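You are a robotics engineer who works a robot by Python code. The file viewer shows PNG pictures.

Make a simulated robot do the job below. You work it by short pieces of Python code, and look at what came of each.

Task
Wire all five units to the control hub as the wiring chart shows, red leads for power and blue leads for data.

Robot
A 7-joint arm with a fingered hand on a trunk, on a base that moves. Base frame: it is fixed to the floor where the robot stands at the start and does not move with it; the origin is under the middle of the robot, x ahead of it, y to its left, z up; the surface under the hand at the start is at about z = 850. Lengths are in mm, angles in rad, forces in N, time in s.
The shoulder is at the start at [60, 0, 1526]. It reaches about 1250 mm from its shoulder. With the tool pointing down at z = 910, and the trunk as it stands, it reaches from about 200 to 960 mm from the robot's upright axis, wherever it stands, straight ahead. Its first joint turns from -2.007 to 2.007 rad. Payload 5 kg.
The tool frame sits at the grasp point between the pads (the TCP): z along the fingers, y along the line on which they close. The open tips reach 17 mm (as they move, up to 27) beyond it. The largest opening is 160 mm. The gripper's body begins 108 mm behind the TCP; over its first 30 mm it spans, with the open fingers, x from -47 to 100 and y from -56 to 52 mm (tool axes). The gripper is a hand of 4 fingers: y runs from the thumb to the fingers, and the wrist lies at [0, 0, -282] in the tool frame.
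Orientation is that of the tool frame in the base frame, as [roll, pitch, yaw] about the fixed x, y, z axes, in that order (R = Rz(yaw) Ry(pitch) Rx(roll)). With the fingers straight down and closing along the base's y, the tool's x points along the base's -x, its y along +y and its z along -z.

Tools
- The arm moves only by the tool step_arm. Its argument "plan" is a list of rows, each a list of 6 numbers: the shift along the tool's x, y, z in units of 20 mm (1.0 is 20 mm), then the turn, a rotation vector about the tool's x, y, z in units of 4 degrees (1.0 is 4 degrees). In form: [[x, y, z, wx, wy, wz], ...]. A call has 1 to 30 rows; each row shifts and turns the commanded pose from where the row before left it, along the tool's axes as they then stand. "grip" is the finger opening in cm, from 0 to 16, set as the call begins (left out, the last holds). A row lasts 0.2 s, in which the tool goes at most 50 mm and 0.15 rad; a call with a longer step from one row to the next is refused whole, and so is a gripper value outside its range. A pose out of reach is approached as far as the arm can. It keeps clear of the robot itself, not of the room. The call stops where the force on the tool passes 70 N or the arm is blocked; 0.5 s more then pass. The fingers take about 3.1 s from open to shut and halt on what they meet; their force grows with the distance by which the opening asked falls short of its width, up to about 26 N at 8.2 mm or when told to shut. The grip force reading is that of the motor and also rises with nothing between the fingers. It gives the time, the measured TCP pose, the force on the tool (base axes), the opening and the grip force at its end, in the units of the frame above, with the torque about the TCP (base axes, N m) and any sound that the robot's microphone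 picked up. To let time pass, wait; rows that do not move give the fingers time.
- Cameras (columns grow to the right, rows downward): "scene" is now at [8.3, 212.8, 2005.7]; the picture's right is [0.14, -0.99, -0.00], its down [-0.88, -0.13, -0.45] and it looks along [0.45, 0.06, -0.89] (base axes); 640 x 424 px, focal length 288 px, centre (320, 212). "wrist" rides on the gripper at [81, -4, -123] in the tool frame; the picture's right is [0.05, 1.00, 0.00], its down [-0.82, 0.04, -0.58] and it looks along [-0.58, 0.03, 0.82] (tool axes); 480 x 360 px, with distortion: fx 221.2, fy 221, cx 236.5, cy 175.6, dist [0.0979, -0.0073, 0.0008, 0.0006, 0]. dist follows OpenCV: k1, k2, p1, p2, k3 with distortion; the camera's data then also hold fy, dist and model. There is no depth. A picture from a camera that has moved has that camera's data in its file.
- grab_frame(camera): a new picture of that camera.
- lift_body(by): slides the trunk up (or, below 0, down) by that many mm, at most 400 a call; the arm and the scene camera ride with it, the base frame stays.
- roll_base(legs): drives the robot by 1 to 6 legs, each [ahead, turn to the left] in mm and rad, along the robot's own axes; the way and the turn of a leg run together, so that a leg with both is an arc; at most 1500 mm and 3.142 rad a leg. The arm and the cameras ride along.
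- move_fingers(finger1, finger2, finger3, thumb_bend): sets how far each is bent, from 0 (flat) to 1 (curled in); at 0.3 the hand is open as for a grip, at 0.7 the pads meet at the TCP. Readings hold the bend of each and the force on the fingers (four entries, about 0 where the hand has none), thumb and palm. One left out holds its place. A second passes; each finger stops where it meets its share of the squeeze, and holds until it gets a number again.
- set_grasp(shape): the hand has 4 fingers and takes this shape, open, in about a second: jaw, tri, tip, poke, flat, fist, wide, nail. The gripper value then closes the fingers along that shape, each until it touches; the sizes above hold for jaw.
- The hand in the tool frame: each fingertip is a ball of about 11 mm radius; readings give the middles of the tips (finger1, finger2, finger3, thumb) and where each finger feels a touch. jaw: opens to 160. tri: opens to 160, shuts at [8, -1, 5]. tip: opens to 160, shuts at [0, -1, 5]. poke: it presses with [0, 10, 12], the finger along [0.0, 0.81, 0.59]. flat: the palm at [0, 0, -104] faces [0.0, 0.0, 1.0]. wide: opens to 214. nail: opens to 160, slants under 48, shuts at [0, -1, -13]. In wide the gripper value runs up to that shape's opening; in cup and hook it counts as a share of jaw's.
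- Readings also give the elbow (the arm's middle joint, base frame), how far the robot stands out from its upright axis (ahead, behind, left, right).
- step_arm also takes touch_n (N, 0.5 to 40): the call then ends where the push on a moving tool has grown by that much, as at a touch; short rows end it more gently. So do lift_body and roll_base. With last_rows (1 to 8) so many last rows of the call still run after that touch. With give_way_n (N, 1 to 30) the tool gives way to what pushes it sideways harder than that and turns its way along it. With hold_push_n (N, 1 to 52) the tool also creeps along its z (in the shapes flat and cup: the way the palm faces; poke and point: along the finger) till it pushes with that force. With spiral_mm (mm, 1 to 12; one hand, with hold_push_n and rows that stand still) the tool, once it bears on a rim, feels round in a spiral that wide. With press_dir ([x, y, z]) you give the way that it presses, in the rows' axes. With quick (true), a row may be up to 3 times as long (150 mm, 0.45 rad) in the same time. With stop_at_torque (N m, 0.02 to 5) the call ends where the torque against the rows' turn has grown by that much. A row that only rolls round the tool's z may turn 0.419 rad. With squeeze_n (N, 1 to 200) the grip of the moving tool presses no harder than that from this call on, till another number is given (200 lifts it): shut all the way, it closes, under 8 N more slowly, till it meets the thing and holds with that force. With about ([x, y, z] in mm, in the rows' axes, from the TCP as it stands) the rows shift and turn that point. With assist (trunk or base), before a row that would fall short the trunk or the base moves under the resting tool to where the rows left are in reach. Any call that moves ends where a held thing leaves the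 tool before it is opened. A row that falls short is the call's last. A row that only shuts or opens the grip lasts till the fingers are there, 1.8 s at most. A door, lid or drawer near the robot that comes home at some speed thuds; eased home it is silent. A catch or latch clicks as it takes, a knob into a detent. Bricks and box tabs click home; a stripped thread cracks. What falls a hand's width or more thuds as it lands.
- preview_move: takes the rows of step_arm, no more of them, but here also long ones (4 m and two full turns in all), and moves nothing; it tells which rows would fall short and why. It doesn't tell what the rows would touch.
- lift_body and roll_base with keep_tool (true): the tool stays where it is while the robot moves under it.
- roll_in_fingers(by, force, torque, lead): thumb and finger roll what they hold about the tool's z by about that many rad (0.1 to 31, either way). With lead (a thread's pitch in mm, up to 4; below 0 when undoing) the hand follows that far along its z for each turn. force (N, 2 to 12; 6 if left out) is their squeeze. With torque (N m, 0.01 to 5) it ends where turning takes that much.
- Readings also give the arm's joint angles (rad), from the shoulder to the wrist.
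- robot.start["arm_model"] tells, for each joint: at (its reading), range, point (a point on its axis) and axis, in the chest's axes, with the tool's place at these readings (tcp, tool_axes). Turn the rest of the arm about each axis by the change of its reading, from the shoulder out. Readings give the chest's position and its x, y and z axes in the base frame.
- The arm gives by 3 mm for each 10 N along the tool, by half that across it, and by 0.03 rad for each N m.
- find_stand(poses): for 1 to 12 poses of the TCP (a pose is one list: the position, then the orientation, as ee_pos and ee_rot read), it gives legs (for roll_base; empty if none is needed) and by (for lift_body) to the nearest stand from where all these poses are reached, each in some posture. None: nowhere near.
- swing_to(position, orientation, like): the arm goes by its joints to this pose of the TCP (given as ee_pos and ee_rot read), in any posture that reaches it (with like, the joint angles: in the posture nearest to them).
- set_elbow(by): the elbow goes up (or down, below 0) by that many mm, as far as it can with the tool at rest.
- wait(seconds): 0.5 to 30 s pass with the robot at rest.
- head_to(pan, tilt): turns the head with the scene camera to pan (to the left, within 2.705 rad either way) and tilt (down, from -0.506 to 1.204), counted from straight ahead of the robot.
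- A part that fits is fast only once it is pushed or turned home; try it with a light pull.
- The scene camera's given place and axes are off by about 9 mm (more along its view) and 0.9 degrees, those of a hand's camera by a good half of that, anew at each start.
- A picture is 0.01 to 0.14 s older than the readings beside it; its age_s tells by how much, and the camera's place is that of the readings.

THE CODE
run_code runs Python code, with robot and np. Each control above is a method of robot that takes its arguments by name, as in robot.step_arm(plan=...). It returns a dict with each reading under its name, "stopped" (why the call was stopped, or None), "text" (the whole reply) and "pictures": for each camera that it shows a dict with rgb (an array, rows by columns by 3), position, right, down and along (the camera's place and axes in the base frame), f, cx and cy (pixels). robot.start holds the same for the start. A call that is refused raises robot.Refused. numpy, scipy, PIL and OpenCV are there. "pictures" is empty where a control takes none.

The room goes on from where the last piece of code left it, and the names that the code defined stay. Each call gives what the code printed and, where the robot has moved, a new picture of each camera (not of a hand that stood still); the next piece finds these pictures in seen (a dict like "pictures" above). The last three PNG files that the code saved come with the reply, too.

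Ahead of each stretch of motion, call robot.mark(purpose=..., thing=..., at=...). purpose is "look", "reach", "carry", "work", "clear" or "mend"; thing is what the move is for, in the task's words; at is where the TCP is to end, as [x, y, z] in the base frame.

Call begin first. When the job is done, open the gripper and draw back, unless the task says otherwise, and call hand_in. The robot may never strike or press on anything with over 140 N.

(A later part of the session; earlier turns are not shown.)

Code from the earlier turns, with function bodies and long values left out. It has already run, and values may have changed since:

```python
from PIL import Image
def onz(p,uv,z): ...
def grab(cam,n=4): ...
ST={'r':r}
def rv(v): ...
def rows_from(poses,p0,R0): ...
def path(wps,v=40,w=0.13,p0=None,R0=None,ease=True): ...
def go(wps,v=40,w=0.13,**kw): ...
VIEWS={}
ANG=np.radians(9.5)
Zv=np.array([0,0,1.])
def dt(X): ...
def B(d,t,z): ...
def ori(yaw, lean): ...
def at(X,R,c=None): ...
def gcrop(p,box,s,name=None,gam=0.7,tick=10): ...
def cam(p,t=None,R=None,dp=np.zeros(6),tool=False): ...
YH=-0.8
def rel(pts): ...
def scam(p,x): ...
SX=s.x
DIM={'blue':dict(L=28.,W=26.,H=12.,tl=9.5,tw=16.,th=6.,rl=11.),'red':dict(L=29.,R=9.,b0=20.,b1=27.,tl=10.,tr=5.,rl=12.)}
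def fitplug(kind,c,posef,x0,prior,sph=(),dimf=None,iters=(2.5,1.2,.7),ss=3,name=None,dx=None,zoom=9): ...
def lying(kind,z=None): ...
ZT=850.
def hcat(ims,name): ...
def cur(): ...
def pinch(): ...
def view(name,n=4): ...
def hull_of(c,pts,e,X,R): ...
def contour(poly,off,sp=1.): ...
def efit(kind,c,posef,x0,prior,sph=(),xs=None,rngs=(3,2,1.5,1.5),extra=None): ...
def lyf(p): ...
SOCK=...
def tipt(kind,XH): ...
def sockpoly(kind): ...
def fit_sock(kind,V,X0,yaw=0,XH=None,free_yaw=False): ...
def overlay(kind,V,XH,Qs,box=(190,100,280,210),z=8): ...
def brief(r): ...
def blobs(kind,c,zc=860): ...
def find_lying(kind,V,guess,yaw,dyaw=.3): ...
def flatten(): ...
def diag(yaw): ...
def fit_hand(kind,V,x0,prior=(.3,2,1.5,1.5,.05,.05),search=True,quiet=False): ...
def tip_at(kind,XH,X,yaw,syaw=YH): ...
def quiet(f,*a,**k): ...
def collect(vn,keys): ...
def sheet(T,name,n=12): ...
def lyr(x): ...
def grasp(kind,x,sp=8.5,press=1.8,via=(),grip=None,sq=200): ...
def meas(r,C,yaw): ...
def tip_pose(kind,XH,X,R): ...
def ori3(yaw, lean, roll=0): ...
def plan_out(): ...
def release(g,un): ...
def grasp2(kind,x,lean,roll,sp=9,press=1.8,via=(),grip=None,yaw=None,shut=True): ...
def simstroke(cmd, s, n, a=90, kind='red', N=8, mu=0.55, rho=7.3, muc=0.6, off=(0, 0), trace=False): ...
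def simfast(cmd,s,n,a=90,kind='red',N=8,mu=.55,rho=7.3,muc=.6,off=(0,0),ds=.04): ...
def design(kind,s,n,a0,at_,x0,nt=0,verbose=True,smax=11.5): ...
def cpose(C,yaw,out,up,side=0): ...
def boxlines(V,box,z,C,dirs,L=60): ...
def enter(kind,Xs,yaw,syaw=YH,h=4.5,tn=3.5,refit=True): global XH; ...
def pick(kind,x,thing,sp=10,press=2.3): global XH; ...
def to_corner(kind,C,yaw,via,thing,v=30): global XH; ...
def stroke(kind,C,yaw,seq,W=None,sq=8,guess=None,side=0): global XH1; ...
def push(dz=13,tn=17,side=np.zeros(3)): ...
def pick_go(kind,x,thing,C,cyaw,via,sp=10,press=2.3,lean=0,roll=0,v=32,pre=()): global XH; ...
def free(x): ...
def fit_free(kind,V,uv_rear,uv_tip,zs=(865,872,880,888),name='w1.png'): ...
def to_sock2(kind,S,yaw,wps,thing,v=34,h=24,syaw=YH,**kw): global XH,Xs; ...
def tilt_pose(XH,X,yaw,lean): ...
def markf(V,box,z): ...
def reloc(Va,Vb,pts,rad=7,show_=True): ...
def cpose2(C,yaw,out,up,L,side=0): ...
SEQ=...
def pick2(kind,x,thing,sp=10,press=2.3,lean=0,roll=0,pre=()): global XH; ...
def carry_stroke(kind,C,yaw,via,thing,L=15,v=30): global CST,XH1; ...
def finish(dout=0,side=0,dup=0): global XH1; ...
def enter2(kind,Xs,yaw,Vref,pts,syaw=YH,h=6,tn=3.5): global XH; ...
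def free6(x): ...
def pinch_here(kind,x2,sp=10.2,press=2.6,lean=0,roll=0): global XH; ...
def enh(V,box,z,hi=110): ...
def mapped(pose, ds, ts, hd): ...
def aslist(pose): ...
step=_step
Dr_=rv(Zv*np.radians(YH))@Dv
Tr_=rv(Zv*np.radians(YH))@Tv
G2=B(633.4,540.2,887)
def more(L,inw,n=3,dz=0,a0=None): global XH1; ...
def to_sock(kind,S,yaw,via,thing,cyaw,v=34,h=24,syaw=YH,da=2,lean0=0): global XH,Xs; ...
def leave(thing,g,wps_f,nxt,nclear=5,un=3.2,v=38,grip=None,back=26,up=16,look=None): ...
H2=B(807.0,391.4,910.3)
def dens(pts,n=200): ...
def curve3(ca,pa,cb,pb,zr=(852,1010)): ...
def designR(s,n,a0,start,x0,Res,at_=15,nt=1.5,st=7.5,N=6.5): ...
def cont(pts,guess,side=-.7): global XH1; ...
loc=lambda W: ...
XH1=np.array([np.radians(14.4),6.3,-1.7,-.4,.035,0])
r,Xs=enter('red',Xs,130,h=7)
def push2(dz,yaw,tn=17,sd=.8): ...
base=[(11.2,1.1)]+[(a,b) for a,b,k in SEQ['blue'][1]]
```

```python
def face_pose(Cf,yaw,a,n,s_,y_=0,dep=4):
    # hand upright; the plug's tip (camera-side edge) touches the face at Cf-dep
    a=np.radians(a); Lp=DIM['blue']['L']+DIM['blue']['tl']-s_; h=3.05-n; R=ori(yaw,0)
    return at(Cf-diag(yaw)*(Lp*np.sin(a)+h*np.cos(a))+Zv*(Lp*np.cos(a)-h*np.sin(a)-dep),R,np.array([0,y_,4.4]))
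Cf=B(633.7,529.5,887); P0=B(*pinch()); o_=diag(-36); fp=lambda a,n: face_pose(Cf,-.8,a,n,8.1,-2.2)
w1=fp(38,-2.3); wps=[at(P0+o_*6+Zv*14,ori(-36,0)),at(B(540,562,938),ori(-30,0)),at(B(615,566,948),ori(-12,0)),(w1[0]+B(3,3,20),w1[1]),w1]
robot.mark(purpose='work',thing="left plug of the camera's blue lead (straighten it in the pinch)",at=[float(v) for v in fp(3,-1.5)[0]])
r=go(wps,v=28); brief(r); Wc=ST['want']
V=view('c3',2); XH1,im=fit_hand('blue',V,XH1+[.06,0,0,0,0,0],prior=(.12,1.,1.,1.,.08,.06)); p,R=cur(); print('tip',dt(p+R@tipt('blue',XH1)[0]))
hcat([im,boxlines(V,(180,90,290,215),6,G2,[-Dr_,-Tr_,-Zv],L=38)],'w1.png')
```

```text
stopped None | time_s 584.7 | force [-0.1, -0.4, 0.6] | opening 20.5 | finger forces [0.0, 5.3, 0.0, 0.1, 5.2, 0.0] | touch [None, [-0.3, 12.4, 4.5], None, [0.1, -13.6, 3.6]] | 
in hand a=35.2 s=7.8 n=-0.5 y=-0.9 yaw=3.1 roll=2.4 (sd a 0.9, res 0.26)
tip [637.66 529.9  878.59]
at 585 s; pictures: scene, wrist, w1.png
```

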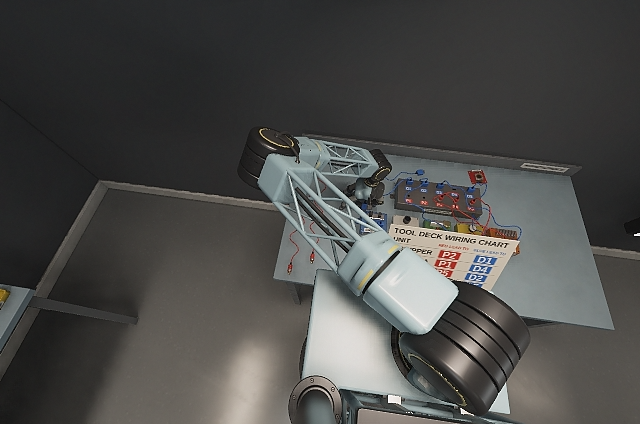

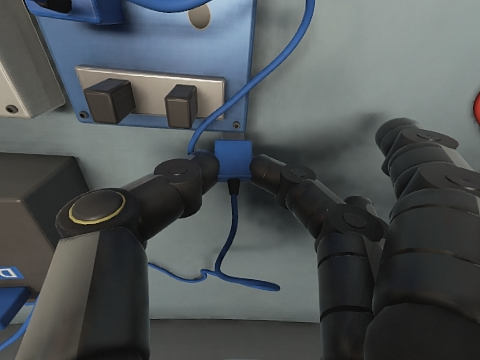

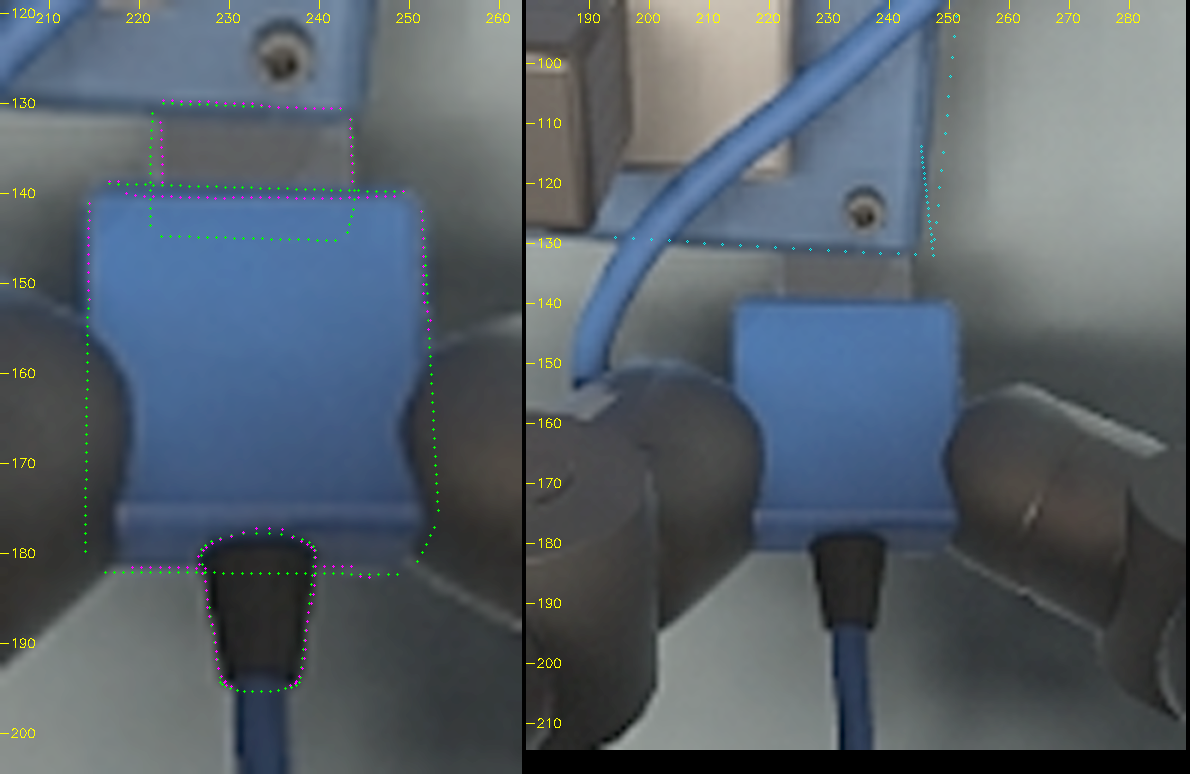

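```python
poses=[face_pose(Cf,-.8,a,n,7.8,-2.2,dep=4.6) for a,n in((31,-.4),(23,-.1),(15,.2),(8,.5),(3,.7))]
r=step(rows_from(poses,*cur())); brief(r); print(r['fingertips'])
V=view('c3',3); XH1,im=fit_hand('blue',V,[np.radians(7),7.8,.3,-1,.05,0.02],prior=(.08,1.,1.,1.,.08,.06)); p,R=cur(); print('tip',dt(p+R@tipt('blue',XH1)[0]))
hcat([im,gcrop(V,(180,90,290,215),6)],'w1.png')
```

```text
stopped None | time_s 586.1 | force [0.9, 1.3, -0.3] | opening 19.7 | finger forces [0.1, 4.9, 0.0, 0.0, 4.7, 0.1] | touch [None, [0.2, 11.9, 5.0], None, [0.5, -13.7, 3.5]] | 
[[30.3, 95.1, 3.6], [-0.2, 16.9, 5.1], [-30.3, 94.4, 4.2], [0.4, -20.7, 2.1]]
in hand a=10.7 s=8.2 n=-0.2 y=-1.0 yaw=5.4 roll=3.4 (sd a 0.8, res 0.18)
tip [632.21 527.91 883.45]
at 586 s; pictures: scene, wrist, w1.png
```

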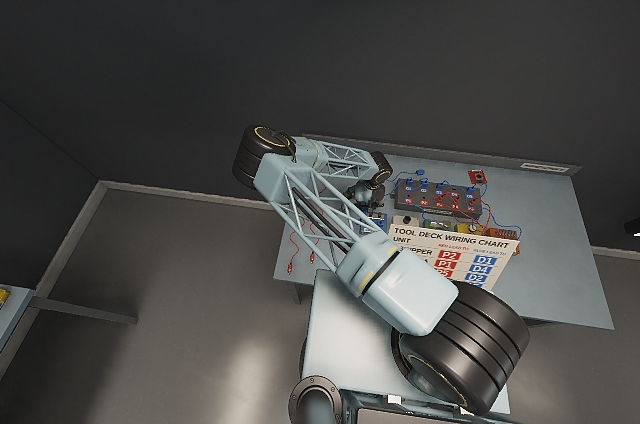

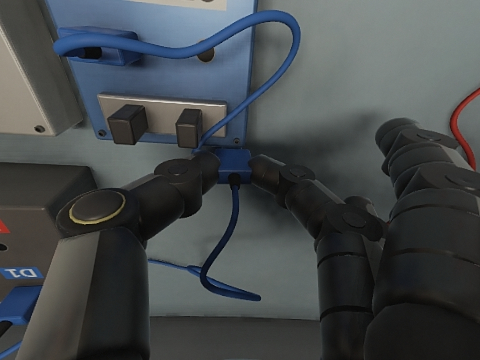

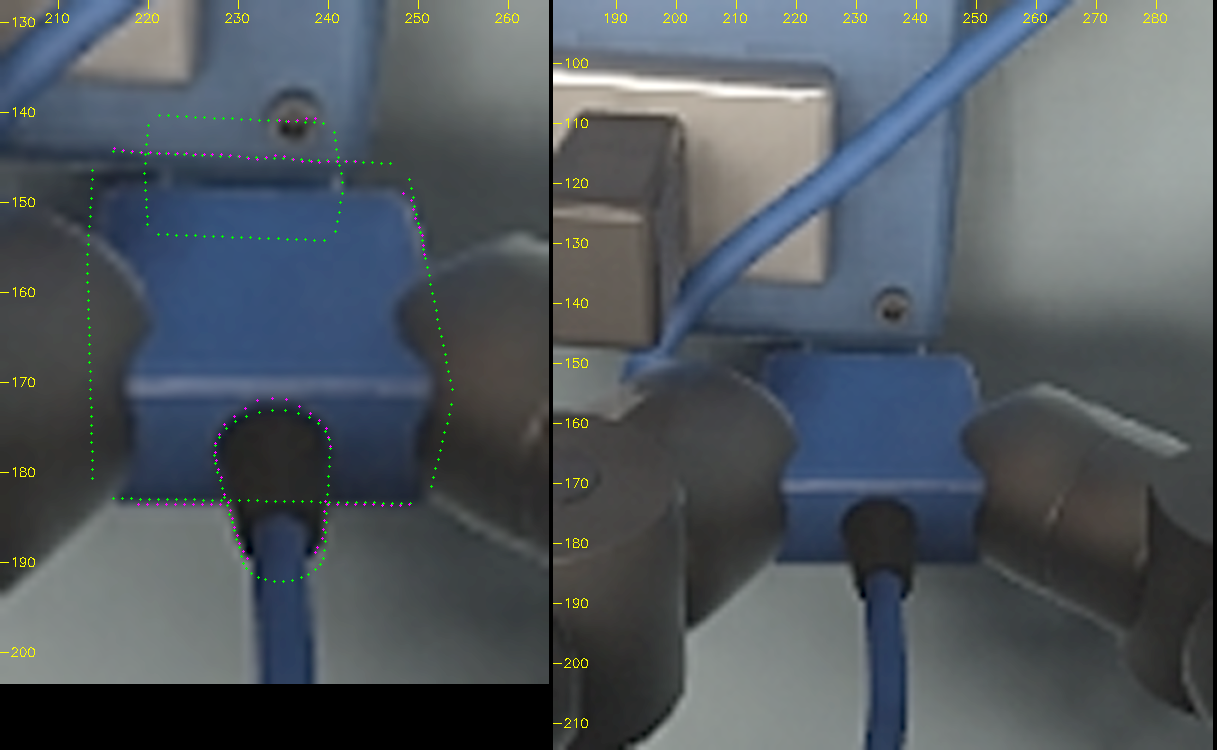

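```python
P0=B(*pinch()); wps=[at(P0+B(6,0,14),ori(-1,0)),at(B(655,600,960),ori(-20,0)),at(B(695,830,985),ori(-25,10)),at(B(750,1050,985),ori(5,24))]
t=robot.preview_move(plan=path(wps,v=38)[0][:30])['text']; print(t[:200])
if t.startswith('every row'):
    robot.mark(purpose='work',thing="camera's blue lead (draw its far plug out from behind the hub)",at=[float(v) for v in wps[-1][0]])
    r=go(wps,v=38,squeeze_n=200); brief(r); print(r['fingertips'],r['joint angles'])
    V=view('c3',2); S0_=grab('scene',2); gcrop(S0_,(260,130,460,250),7,'s1.png',gam=.9,tick=10); S=scam(S0_,SX)
    XH1,im=fit_hand('blue',V,[np.radians(7),7.8,.3,-1,.05,0.02],prior=(.08,1.,1.,1.,.08,.06)); Image.fromarray(im).save('w1.png')
```

```text
every row is in reach
fingertips at the last pose, as now bent (base frame): [[516.0, 1244.0, 974.0], [562.0, 1176.0, 985.0], [569.0, 1257.0, 998.0], [571.0, 1139.0, 987.0]]
stopped None | time_s 590.0 | force [-0.5, 0.0, -0.5] | opening 18.3 | finger forces [0.0, 21.7, 0.0, 0.0, 21.7, 0.0] | touch [None, [0.0, 12.6, 4.9], None, [0.1, -13.1, 2.6]] | 
[[29.4, 93.7, 4.1], [0.0, 15.5, 4.7], [-29.9, 96.1, 3.8], [-0.2, -20.2, 3.6]] [-1.34, 1.648, -1.066, 1.157, -1.784, -0.667, 1.733]
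in hand a=7.0 s=7.6 n=1.2 y=-0.4 yaw=3.4 roll=0.5 (sd a 0.5, res 0.16)
at 590 s; pictures: scene, wrist, s1.png, w1.png
```

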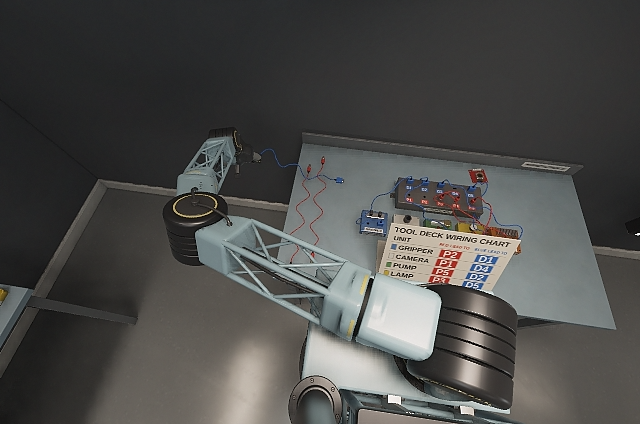

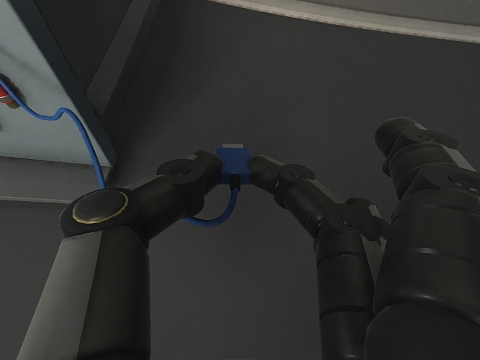

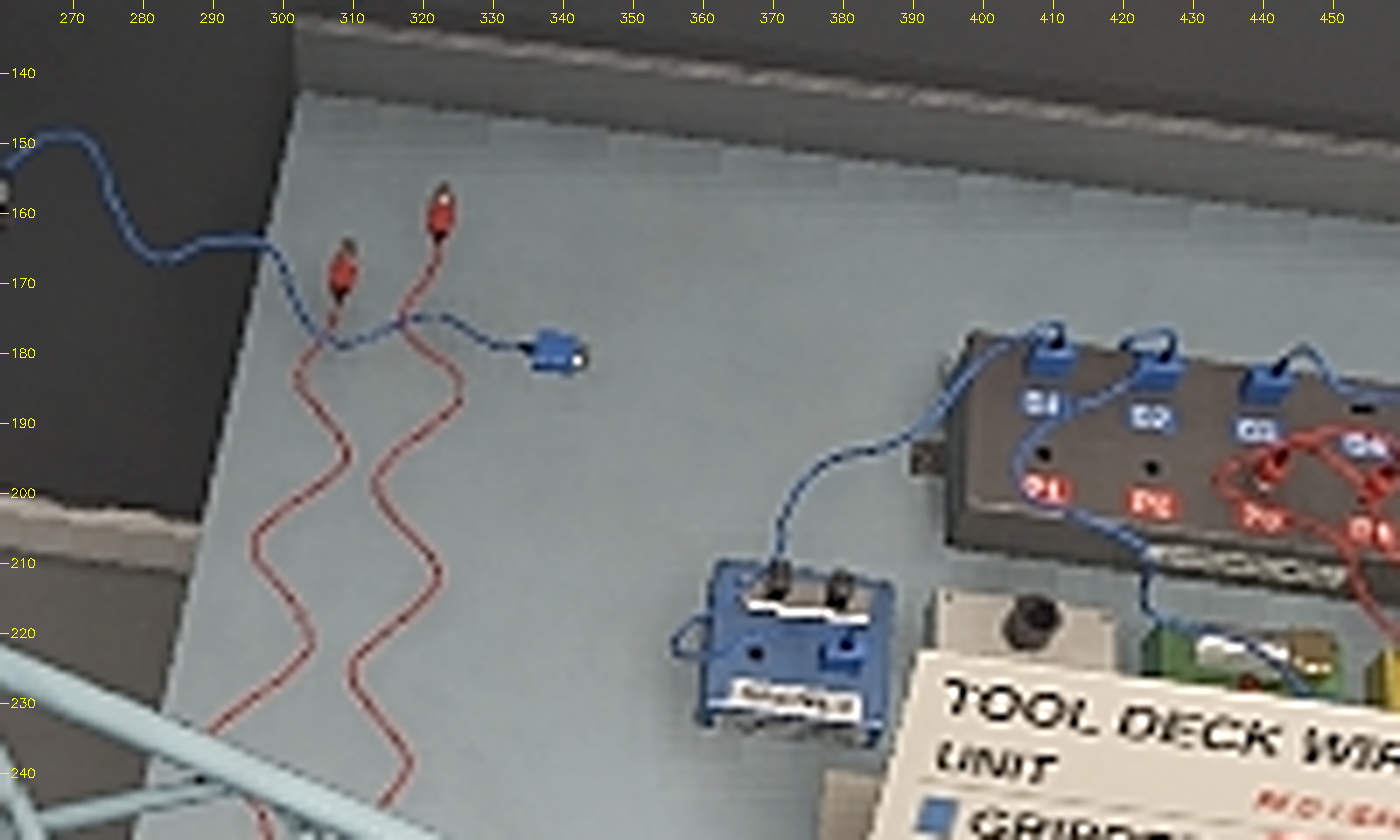

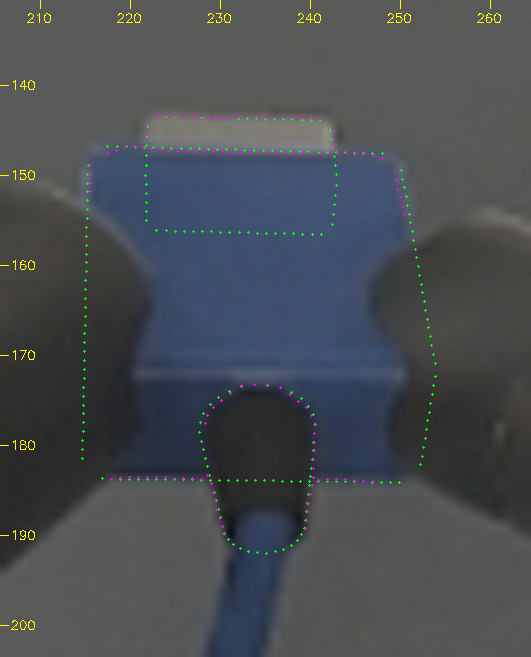

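```python
XH=XH1.copy(); XH[0]+=.02
wps=[at(B(560,890,1000),ori(45,8)),at(B(510,700,1020),ori(80,0)),at(B(595,545,1045),ori(122,0)),at(B(602,400,1045),ori(166,4)),at(B(574,331,990),ori(180,8))]
r=to_sock2('blue',SOCK['CD'],180,wps,"blue plug, to the camera's data socket",v=42)
S0_=grab('scene',2); gcrop(S0_,(280,140,480,260),7,'s1.png',gam=.9,tick=10); S=scam(S0_,SX)
```

```text
stopped None | time_s 595.9 | force [-0.5, -0.4, -0.7] | opening 18.3 | finger forces [0.0, 22.3, 0.0, 0.0, 22.3, 0.0] | touch [None, [0.0, 11.0, 5.6], None, [0.4, -14.3, 4.2]] | 
[[29.4, 93.7, 4.1], [0.0, 15.5, 4.7], [-29.9, 96.1, 3.8], [-0.2, -20.2, 3.6]] [-0.75, 1.782, -1.073, 1.962, -1.326, -1.196, -2.833] [342.1, 812.0, 1401.5]
in hand a=12.8 s=8.4 n=-0.1 y=-0.4 yaw=2.9 roll=3.0 (sd a 0.9, res 0.27)
socket [569.87 326.17 887.  ] off map [ 0.87 -0.43] yaw -0.0 grow 0.30 n 76 score 5.7
at 596 s; pictures: scene, wrist, w1.png, s1.png
```

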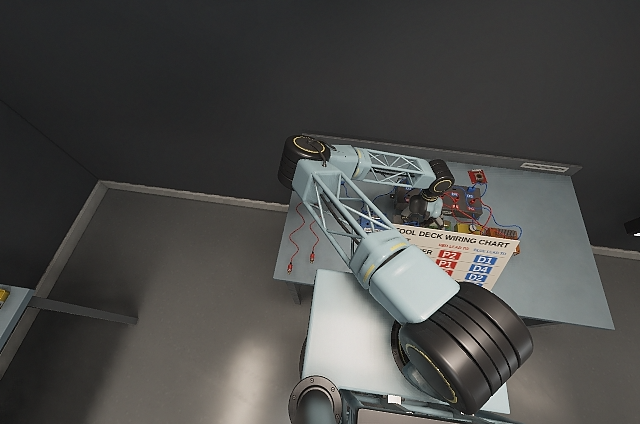

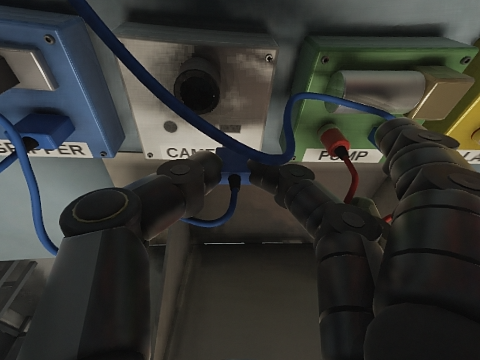

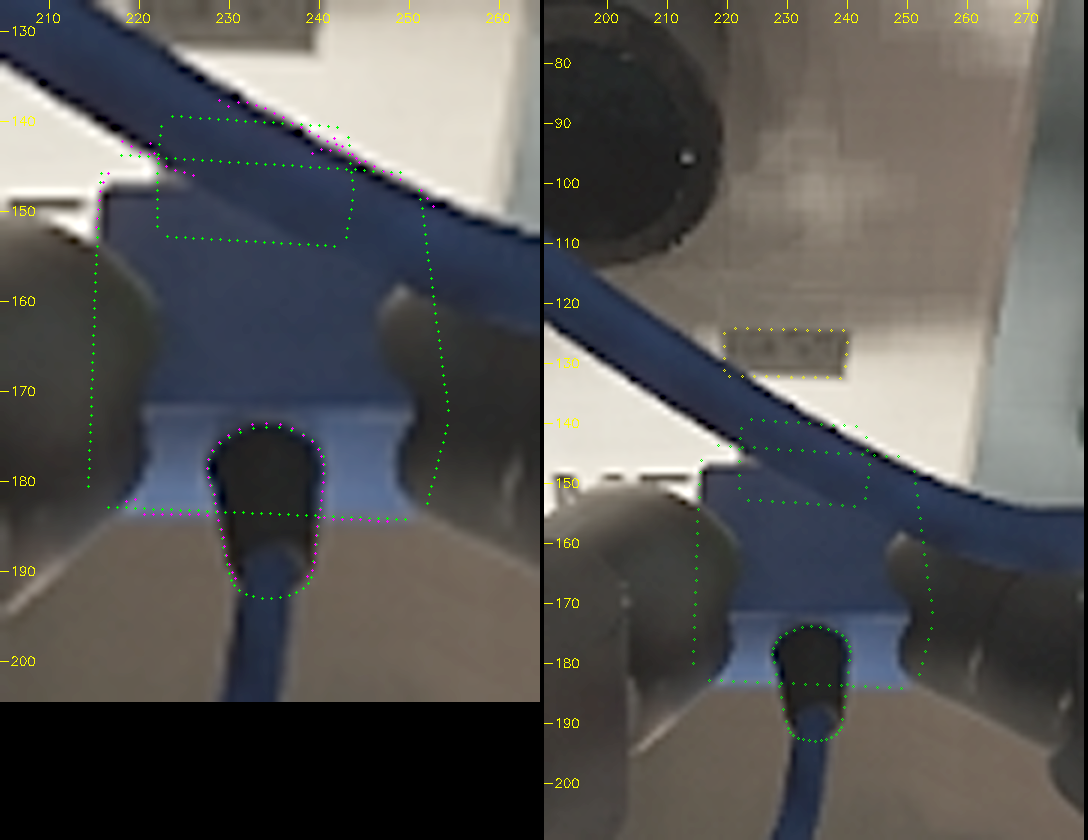

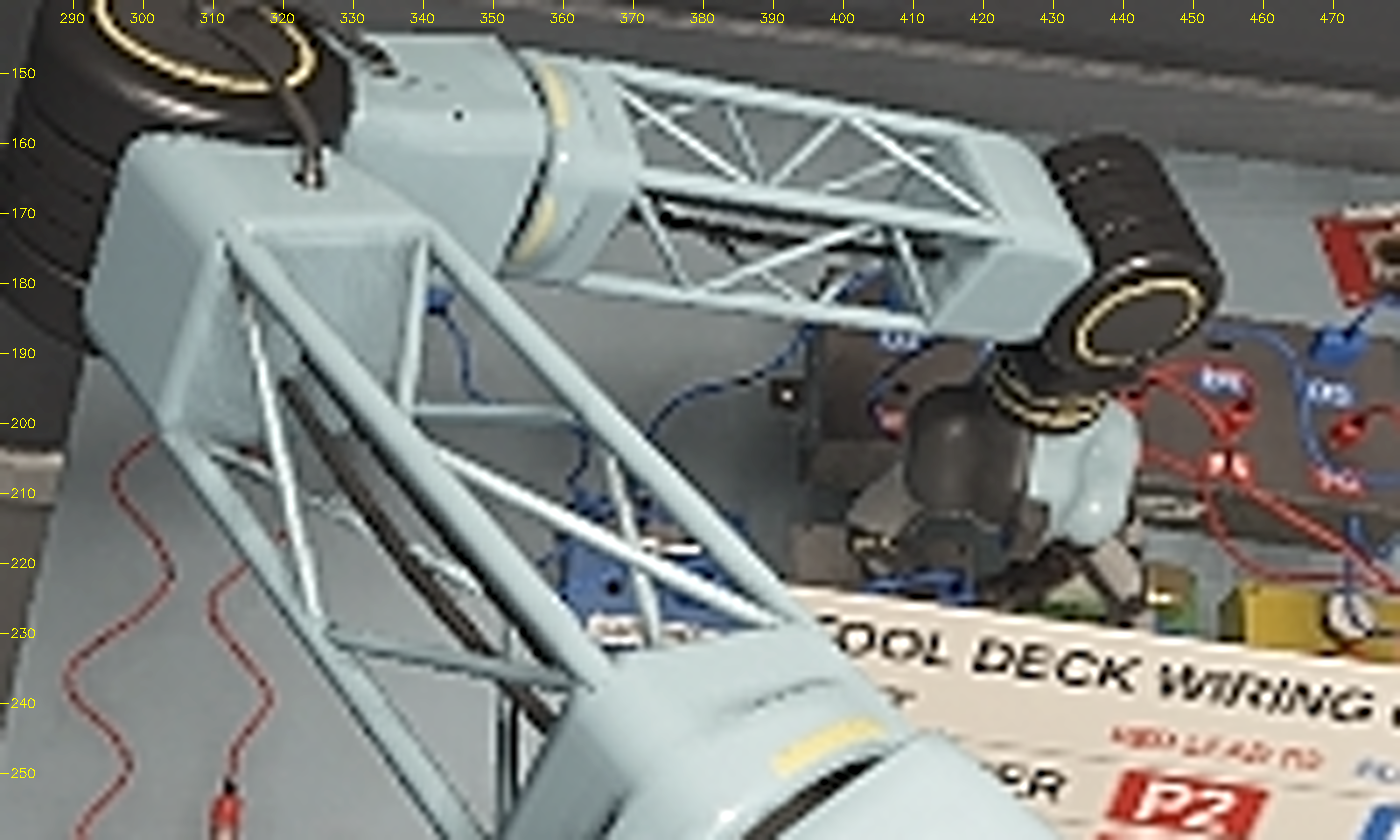

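```python
VIEWS['CDh']=VIEWS['h']; XH=XH1.copy(); XH[0]+=.006
o=fit_sock('red',VIEWS['h'],SOCK['CP'],YH)
robot.mark(purpose='work',thing="blue plug into the camera's data socket",at=[float(v) for v in tip_at('blue',XH,Xs-Zv*8.7,180)[0]])
r=flatten(); print(r['fingertips'],r['finger forces'])
r=go([tip_at('blue',XH,Xs+Zv*6,180)],v=12); brief(r)
V=view('in0'); p,R=cur(); print('tip-socket',dt(p+R@tipt('blue',XH)[0]-Xs))
Q=contour(*hull_of(cam(V),sockpoly('blue'),0,Xs,rv(Zv*(ANG+np.radians(YH)))),1.)[0]
hcat([overlay('blue',V,XH,Q,(200,115,270,200),9),gcrop(V,(200,115,270,200),9,gam=.55)],'w1.png')
```

```text
socket [570.43 375.76 887.  ] off map [ 0.73 -0.74] yaw -0.8 grow -0.02 n 56 score 8.5
[[28.7, 125.2, -15.1], [0.0, 15.5, 4.7], [-29.8, 126.9, -16.0], [-0.2, -20.2, 3.6]] [0.0, 22.6, 0.1, 0.0, 22.6, 0.0]
stopped None | time_s 598.1 | force [-0.2, 0.2, 0.2] | opening 135.6 | finger forces [0.1, 22.7, 0.0, 0.1, 22.6, 0.1] | touch [None, [0.5, 12.3, 5.1], None, [-0.4, -14.5, 2.6]] | 
tip-socket [0.58 0.4  5.18]
at 598 s; pictures: scene, wrist, w1.png
```

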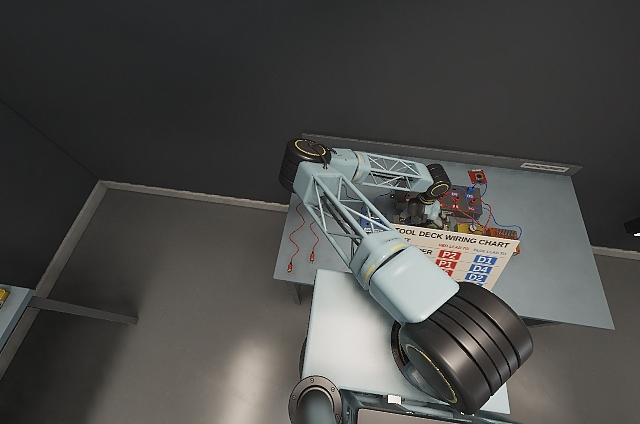

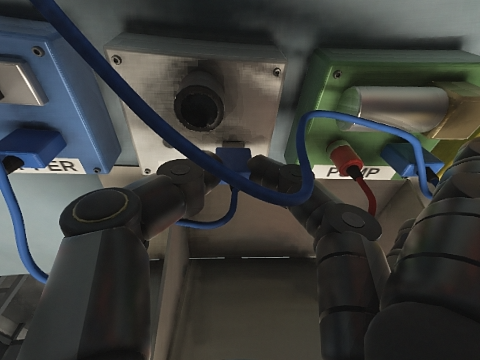

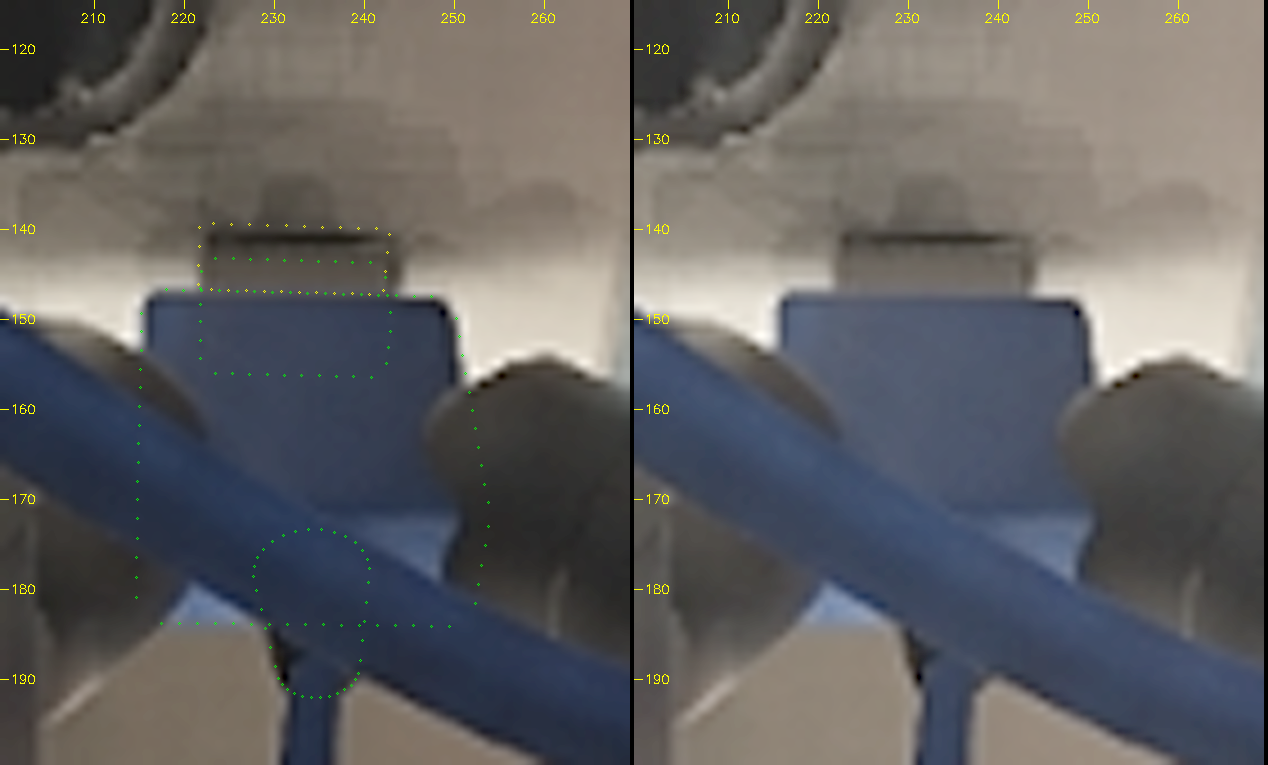

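```python
cr=cam(VIEWS['CDh']); pts=[onz(cr,np.array(uv,float),887.) for uv in[(269,58),(325,59),(50,39)]]
dp=reloc(VIEWS['CDh'],V,pts,rad=5); p,R=cur(); e=dt(p+dp[:3]+rv(dp[3:])@R@tipt('blue',XH)[0]-Xs); print('tip-socket by reloc',e)
e2=np.array([1.2,1.0]); em=(e[:2]+e2)/2 if np.linalg.norm(e[:2]-e2)<1.3 else e2*.8; d0=B(-em[0],-em[1],-3.2)
r=step(rel([d0,d0-Zv*2.2,d0-Zv*4.4,d0-Zv*6.6]),touch_n=3.5); brief(r); print(pinch())
V=view('in'); hcat([gcrop(V,(200,115,270,200),9,gam=.55)],'w1.png')
```

```text
[624. 301. 887.] [275.  71.] [0.64 2.25 0.5 ]
[625. 262. 887.] [335.  73.] [0.81 2.25 1.  ]
[626. 435. 887.] [38. 51.] [0.94 0.5  0.  ]
tip-socket by reloc [0.54 1.24 3.94]
stopped stopped in row 4: the force on the tool changed by as much as was asked; the commanded pose now lies on the row's line, as far along as the tool got | time_s 599.7 | force [-1.1, -0.6, 0.5] | opening 135.5 | finger forces [0.0, 23.1, 0.0, 0.1, 22.6, 0.1] | touch [None, [-0.2, 12.6, 4.6], None, [0.0, -13.1, 2.7]] | 
[571.46 325.82 913.1 ]
at 600 s; pictures: scene, wrist, w1.png
```

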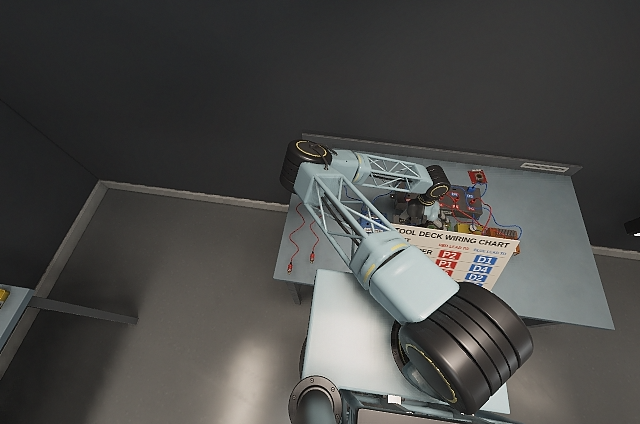

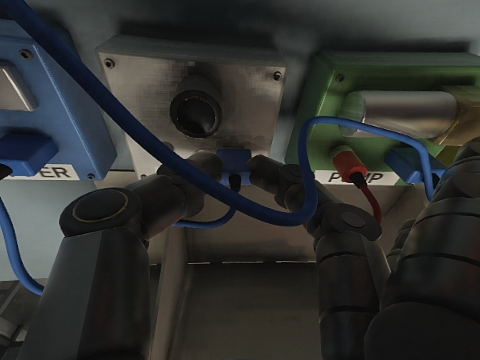

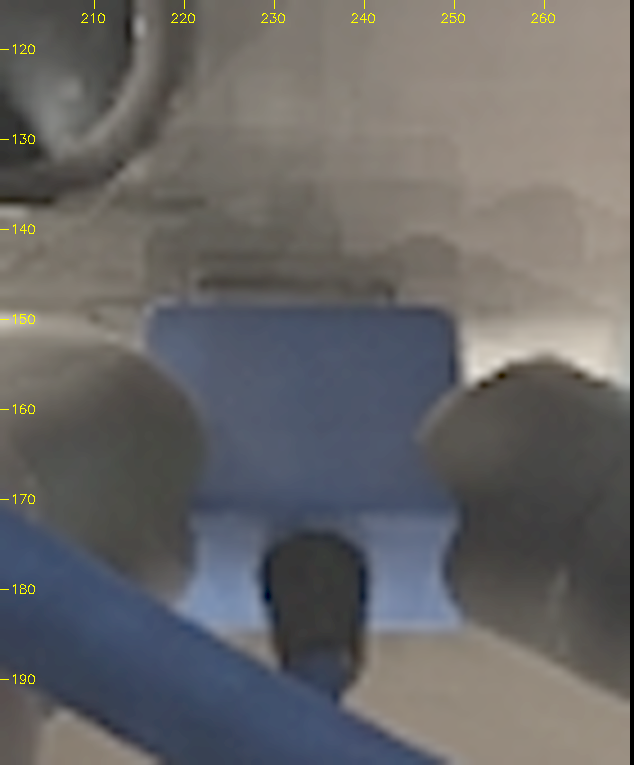

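```python
r=push2(10.2,180,tn=16,sd=.4)
```

```text
stopped None | time_s 601.3 | force [-1.2, 1.1, 9.7] | opening 135.2 | finger forces [0.1, 24.6, 0.0, 0.1, 25.5, 0.1] | touch [None, [-0.6, 13.4, 6.0], None, [0.3, -13.6, 2.6]] | 
['heard: snap']
[570.51 326.26 904.62] [570.17 326.12 906.21]
at 601 s; pictures: scene, wrist, w1.png
```

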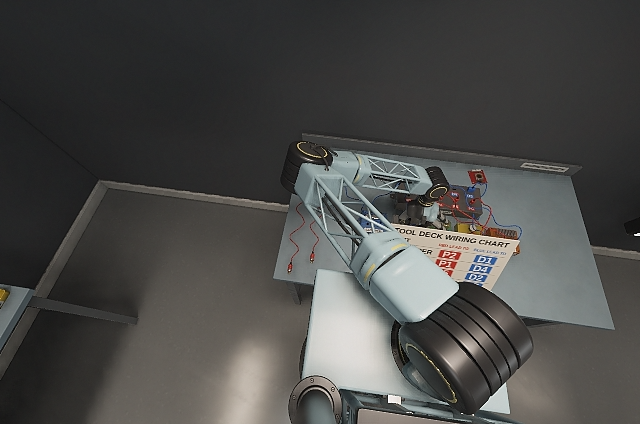

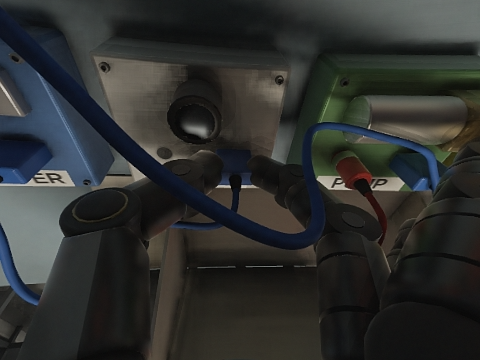

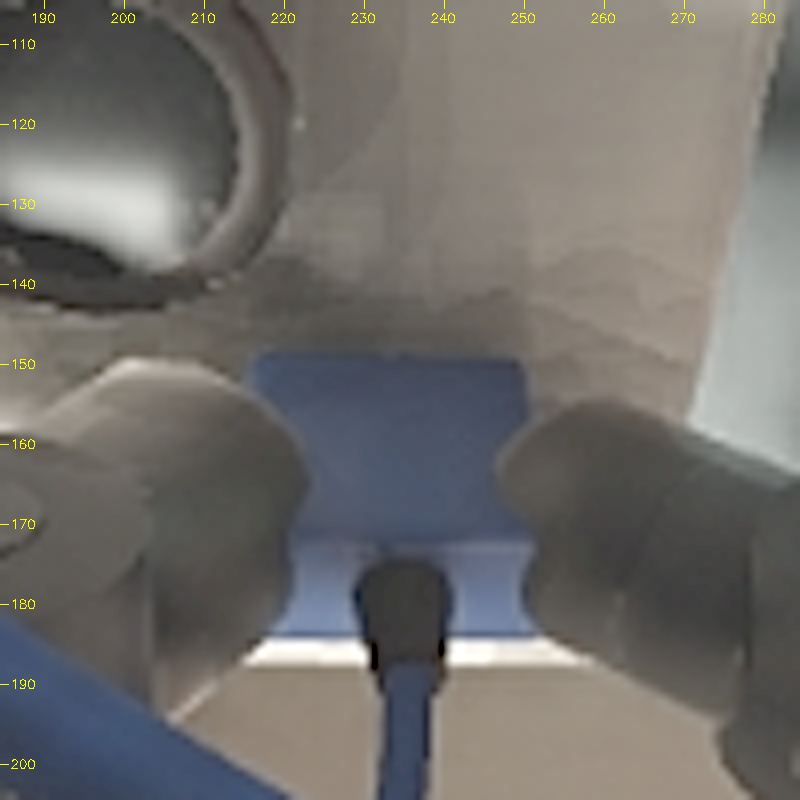

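```python
a_=dt(onz(S,np.array([343.4,185.2]),856)); b_=dt(onz(S,np.array([342.0,181.8]),858)); hd_=np.degrees(np.arctan2(*(b_-a_)[1::-1])); print(a_,b_,hd_)
yw=np.clip(hd_,0,28)+180
r=leave("blue plug in the camera unit",3.2,[at(B(571,328,1000),ori(180,6)),at(B(605,385,1075),ori(180,2)),at(B(715,560,1030),ori((yw+180)/2,0)),at(B(a_[0],a_[1],918),ori(yw,0))],"other plug of the camera's blue lead",un=2.7,back=0,up=25,grip=None,look=B(625,430,1078),v=40)
if r:
    V=view('n'); x,im=find_lying('blue',V,b_[:2],hd_,dyaw=.5); Image.fromarray(im).save('w0.png')
    gcrop(VIEWS['way'],(0,0,480,360),3,'w1.png',gam=.6,tick=40)
S0_=grab('scene',3); gcrop(S0_,(330,140,530,260),7,'s1.png',gam=.9,tick=10); S=scam(S0_,SX)
```

```text
[764.26 627.98 856.  ] [780.68 636.35 858.  ] 27.015957202852892
stopped None | time_s 602.8 | force [0.4, 0.9, -0.6] | mean force [0.14, -0.15, 1.17] | opening 33.0 | finger forces [0.0, 0.1, 0.0, 0.0, 0.0, 0.0] | 
stopped None | time_s 606.6 | force [-0.2, 0.2, -0.7] | opening 33.0 | finger forces [0.1, 0.0, 0.0, 0.0, 0.0, 0.1] | 
[-0.958, 1.763, -1.117, 1.47, -1.407, -1.112, -2.627] [262.2, 873.0, 1412.5] [764.38 627.02 916.44]
lying blue rear d=601.5 t=494.0 heading 2.5 dz 0.1 rms 0.38 res 0.51
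at 607 s; pictures: scene, wrist, w0.png, w1.png, s1.png
```

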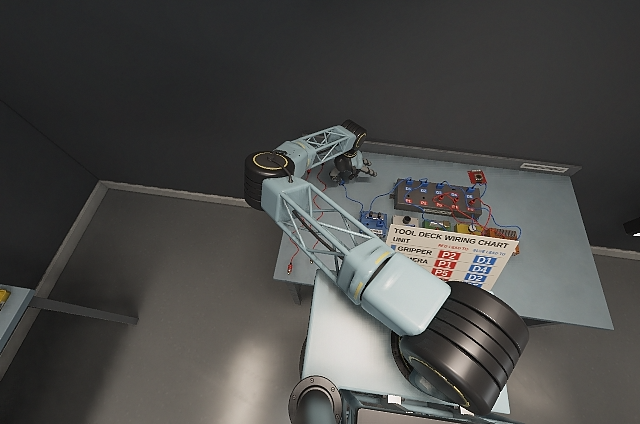

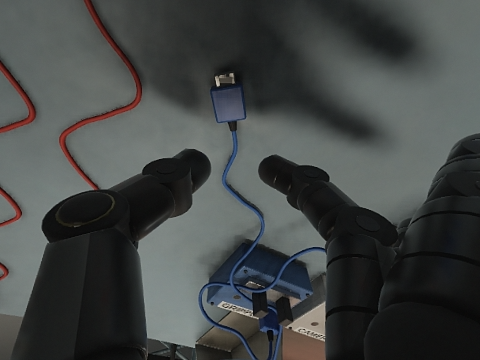

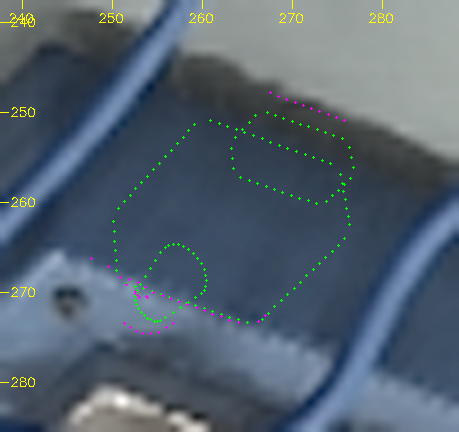

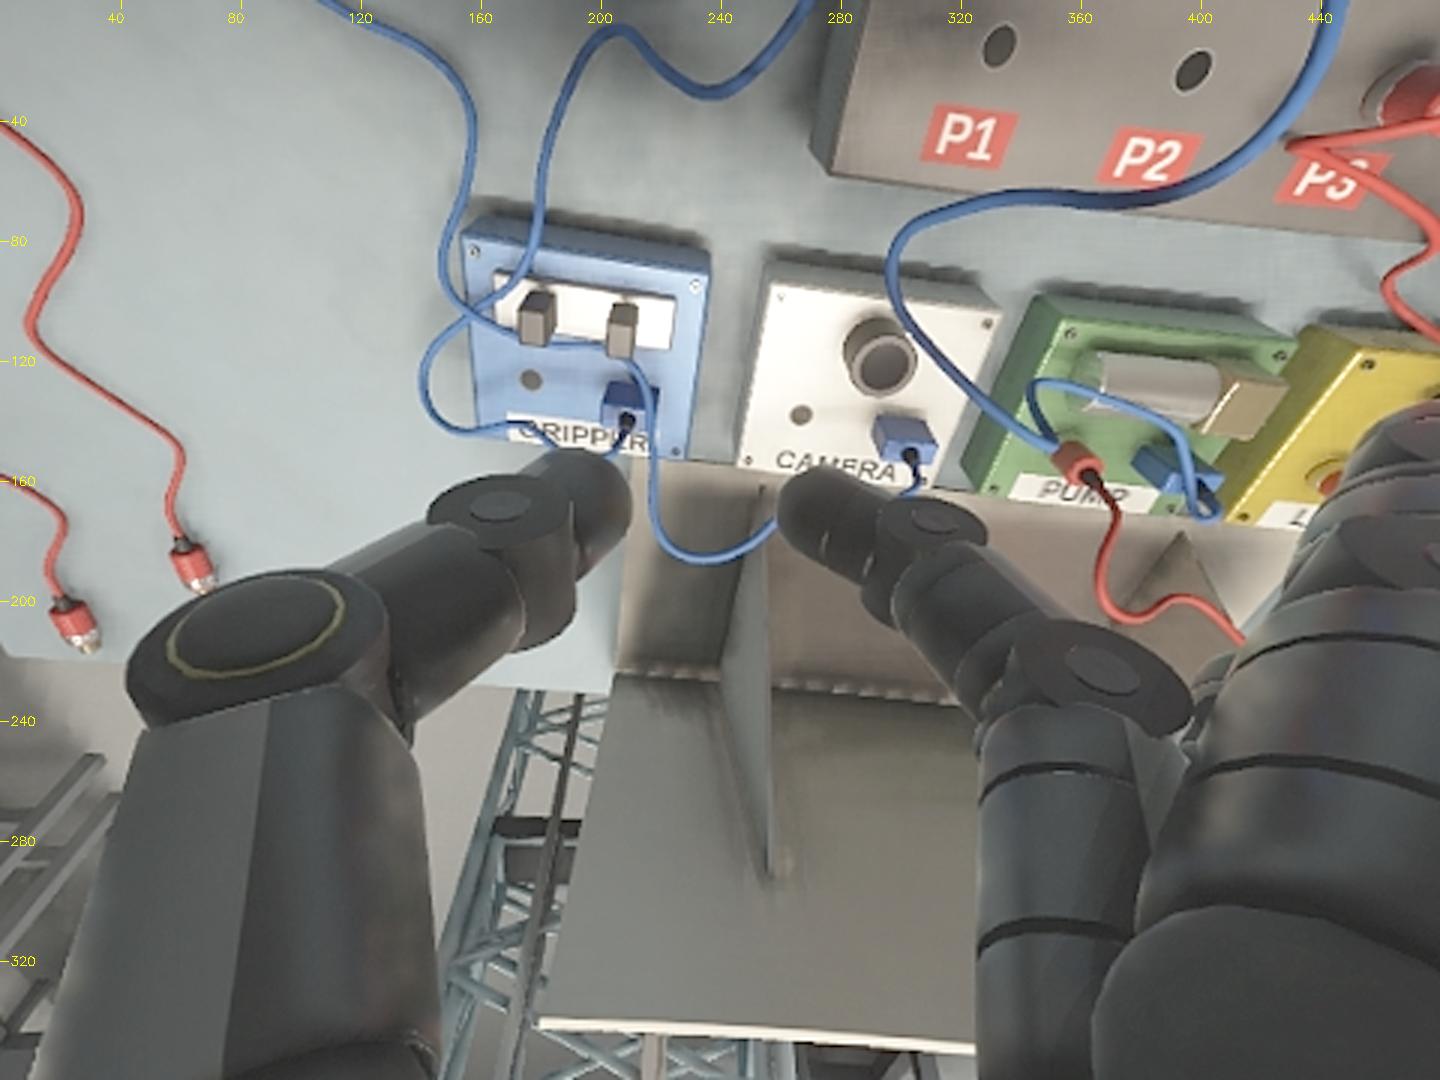

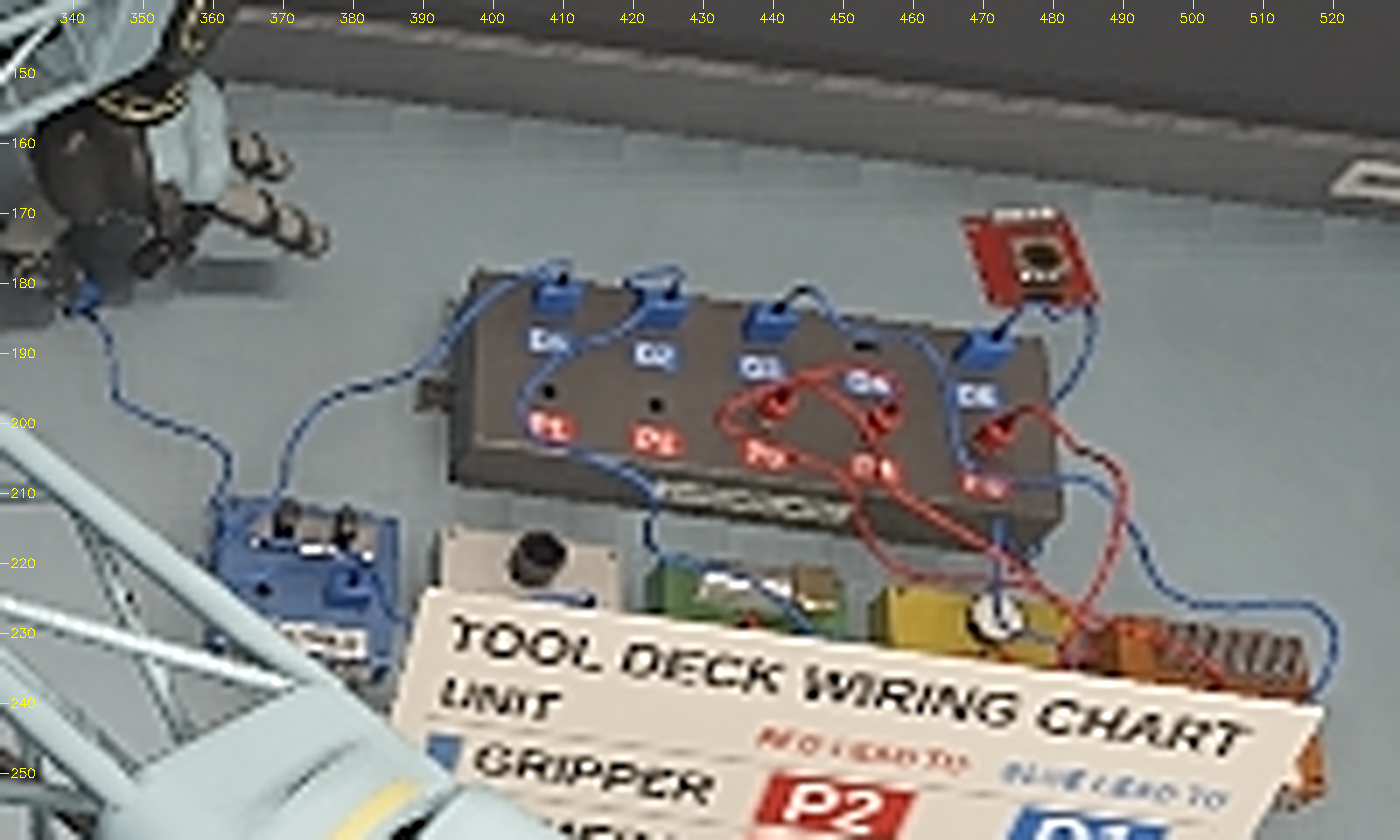

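```python
def find_lying(kind,V,guess,yaw,dyaw=.3):
    c=cam(V); bl=blobs(kind,c)+[np.r_[1e4,1e4,0]]; b=min(bl,key=lambda q:np.hypot(*(q[:2]-guess[:2])))
    if np.hypot(*(b[:2]-guess[:2]))>60: b=np.array(guess)
    a=np.radians(yaw); off=14 if kind=='blue' else 10
    x0=[b[0]-off*np.cos(a),b[1]-off*np.sin(a),a]; hz=6.1 if kind=='blue' else 8
    x,sd,rms,_=fitplug(kind,c,lying(kind,ZT+hz),x0,[10,10,dyaw],iters=(2.5,1.2),ss=2)
    x,sd,m,im=efit(kind,c,lambda x:(B(x[0],x[1],ZT+hz+x[3]),rv(Zv*(ANG+x[2]))),list(x)+[0],[3,3,.1,.5],rngs=(2.5,1.5))
    print('lying',kind,'rear d=%.1f t=%.1f heading %.1f dz %.1f rms %.2f res %.2f'%(x[0],x[1],np.degrees(x[2]),x[3],rms,m)); return x,im
g_=dt(onz(cam(V),np.array([228.5,102.]),858)); x,im=find_lying('blue',V,g_[:2],35); Image.fromarray(im).save('w0.png')
Cb=H2+ori(205,0)[:,1]*.5+diag(205)*.7
print(robot.preview_move(plan=path([at(B(x[0]+8,x[1]+6,860),ori(np.degrees(x[2])+180,0)),at(B(815,500,950),ori(208,5)),cpose2(Cb,205,4,48,14),cpose2(Cb,205,1.2,19,14),cpose2(Cb,205,8,-7,0)],v=30)[0][:30])['text'])
```

```text
lying blue rear d=774.2 t=635.5 heading 38.8 dz -0.3 rms 0.11 res 0.27
every row is in reach
fingertips at the last pose, as now bent (base frame): [[836.0, 438.0, 924.0], [756.0, 502.0, 903.0], [787.0, 404.0, 924.0], [724.0, 548.0, 905.0]]
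at 607 s; pictures: scene, wrist, w0.png
```

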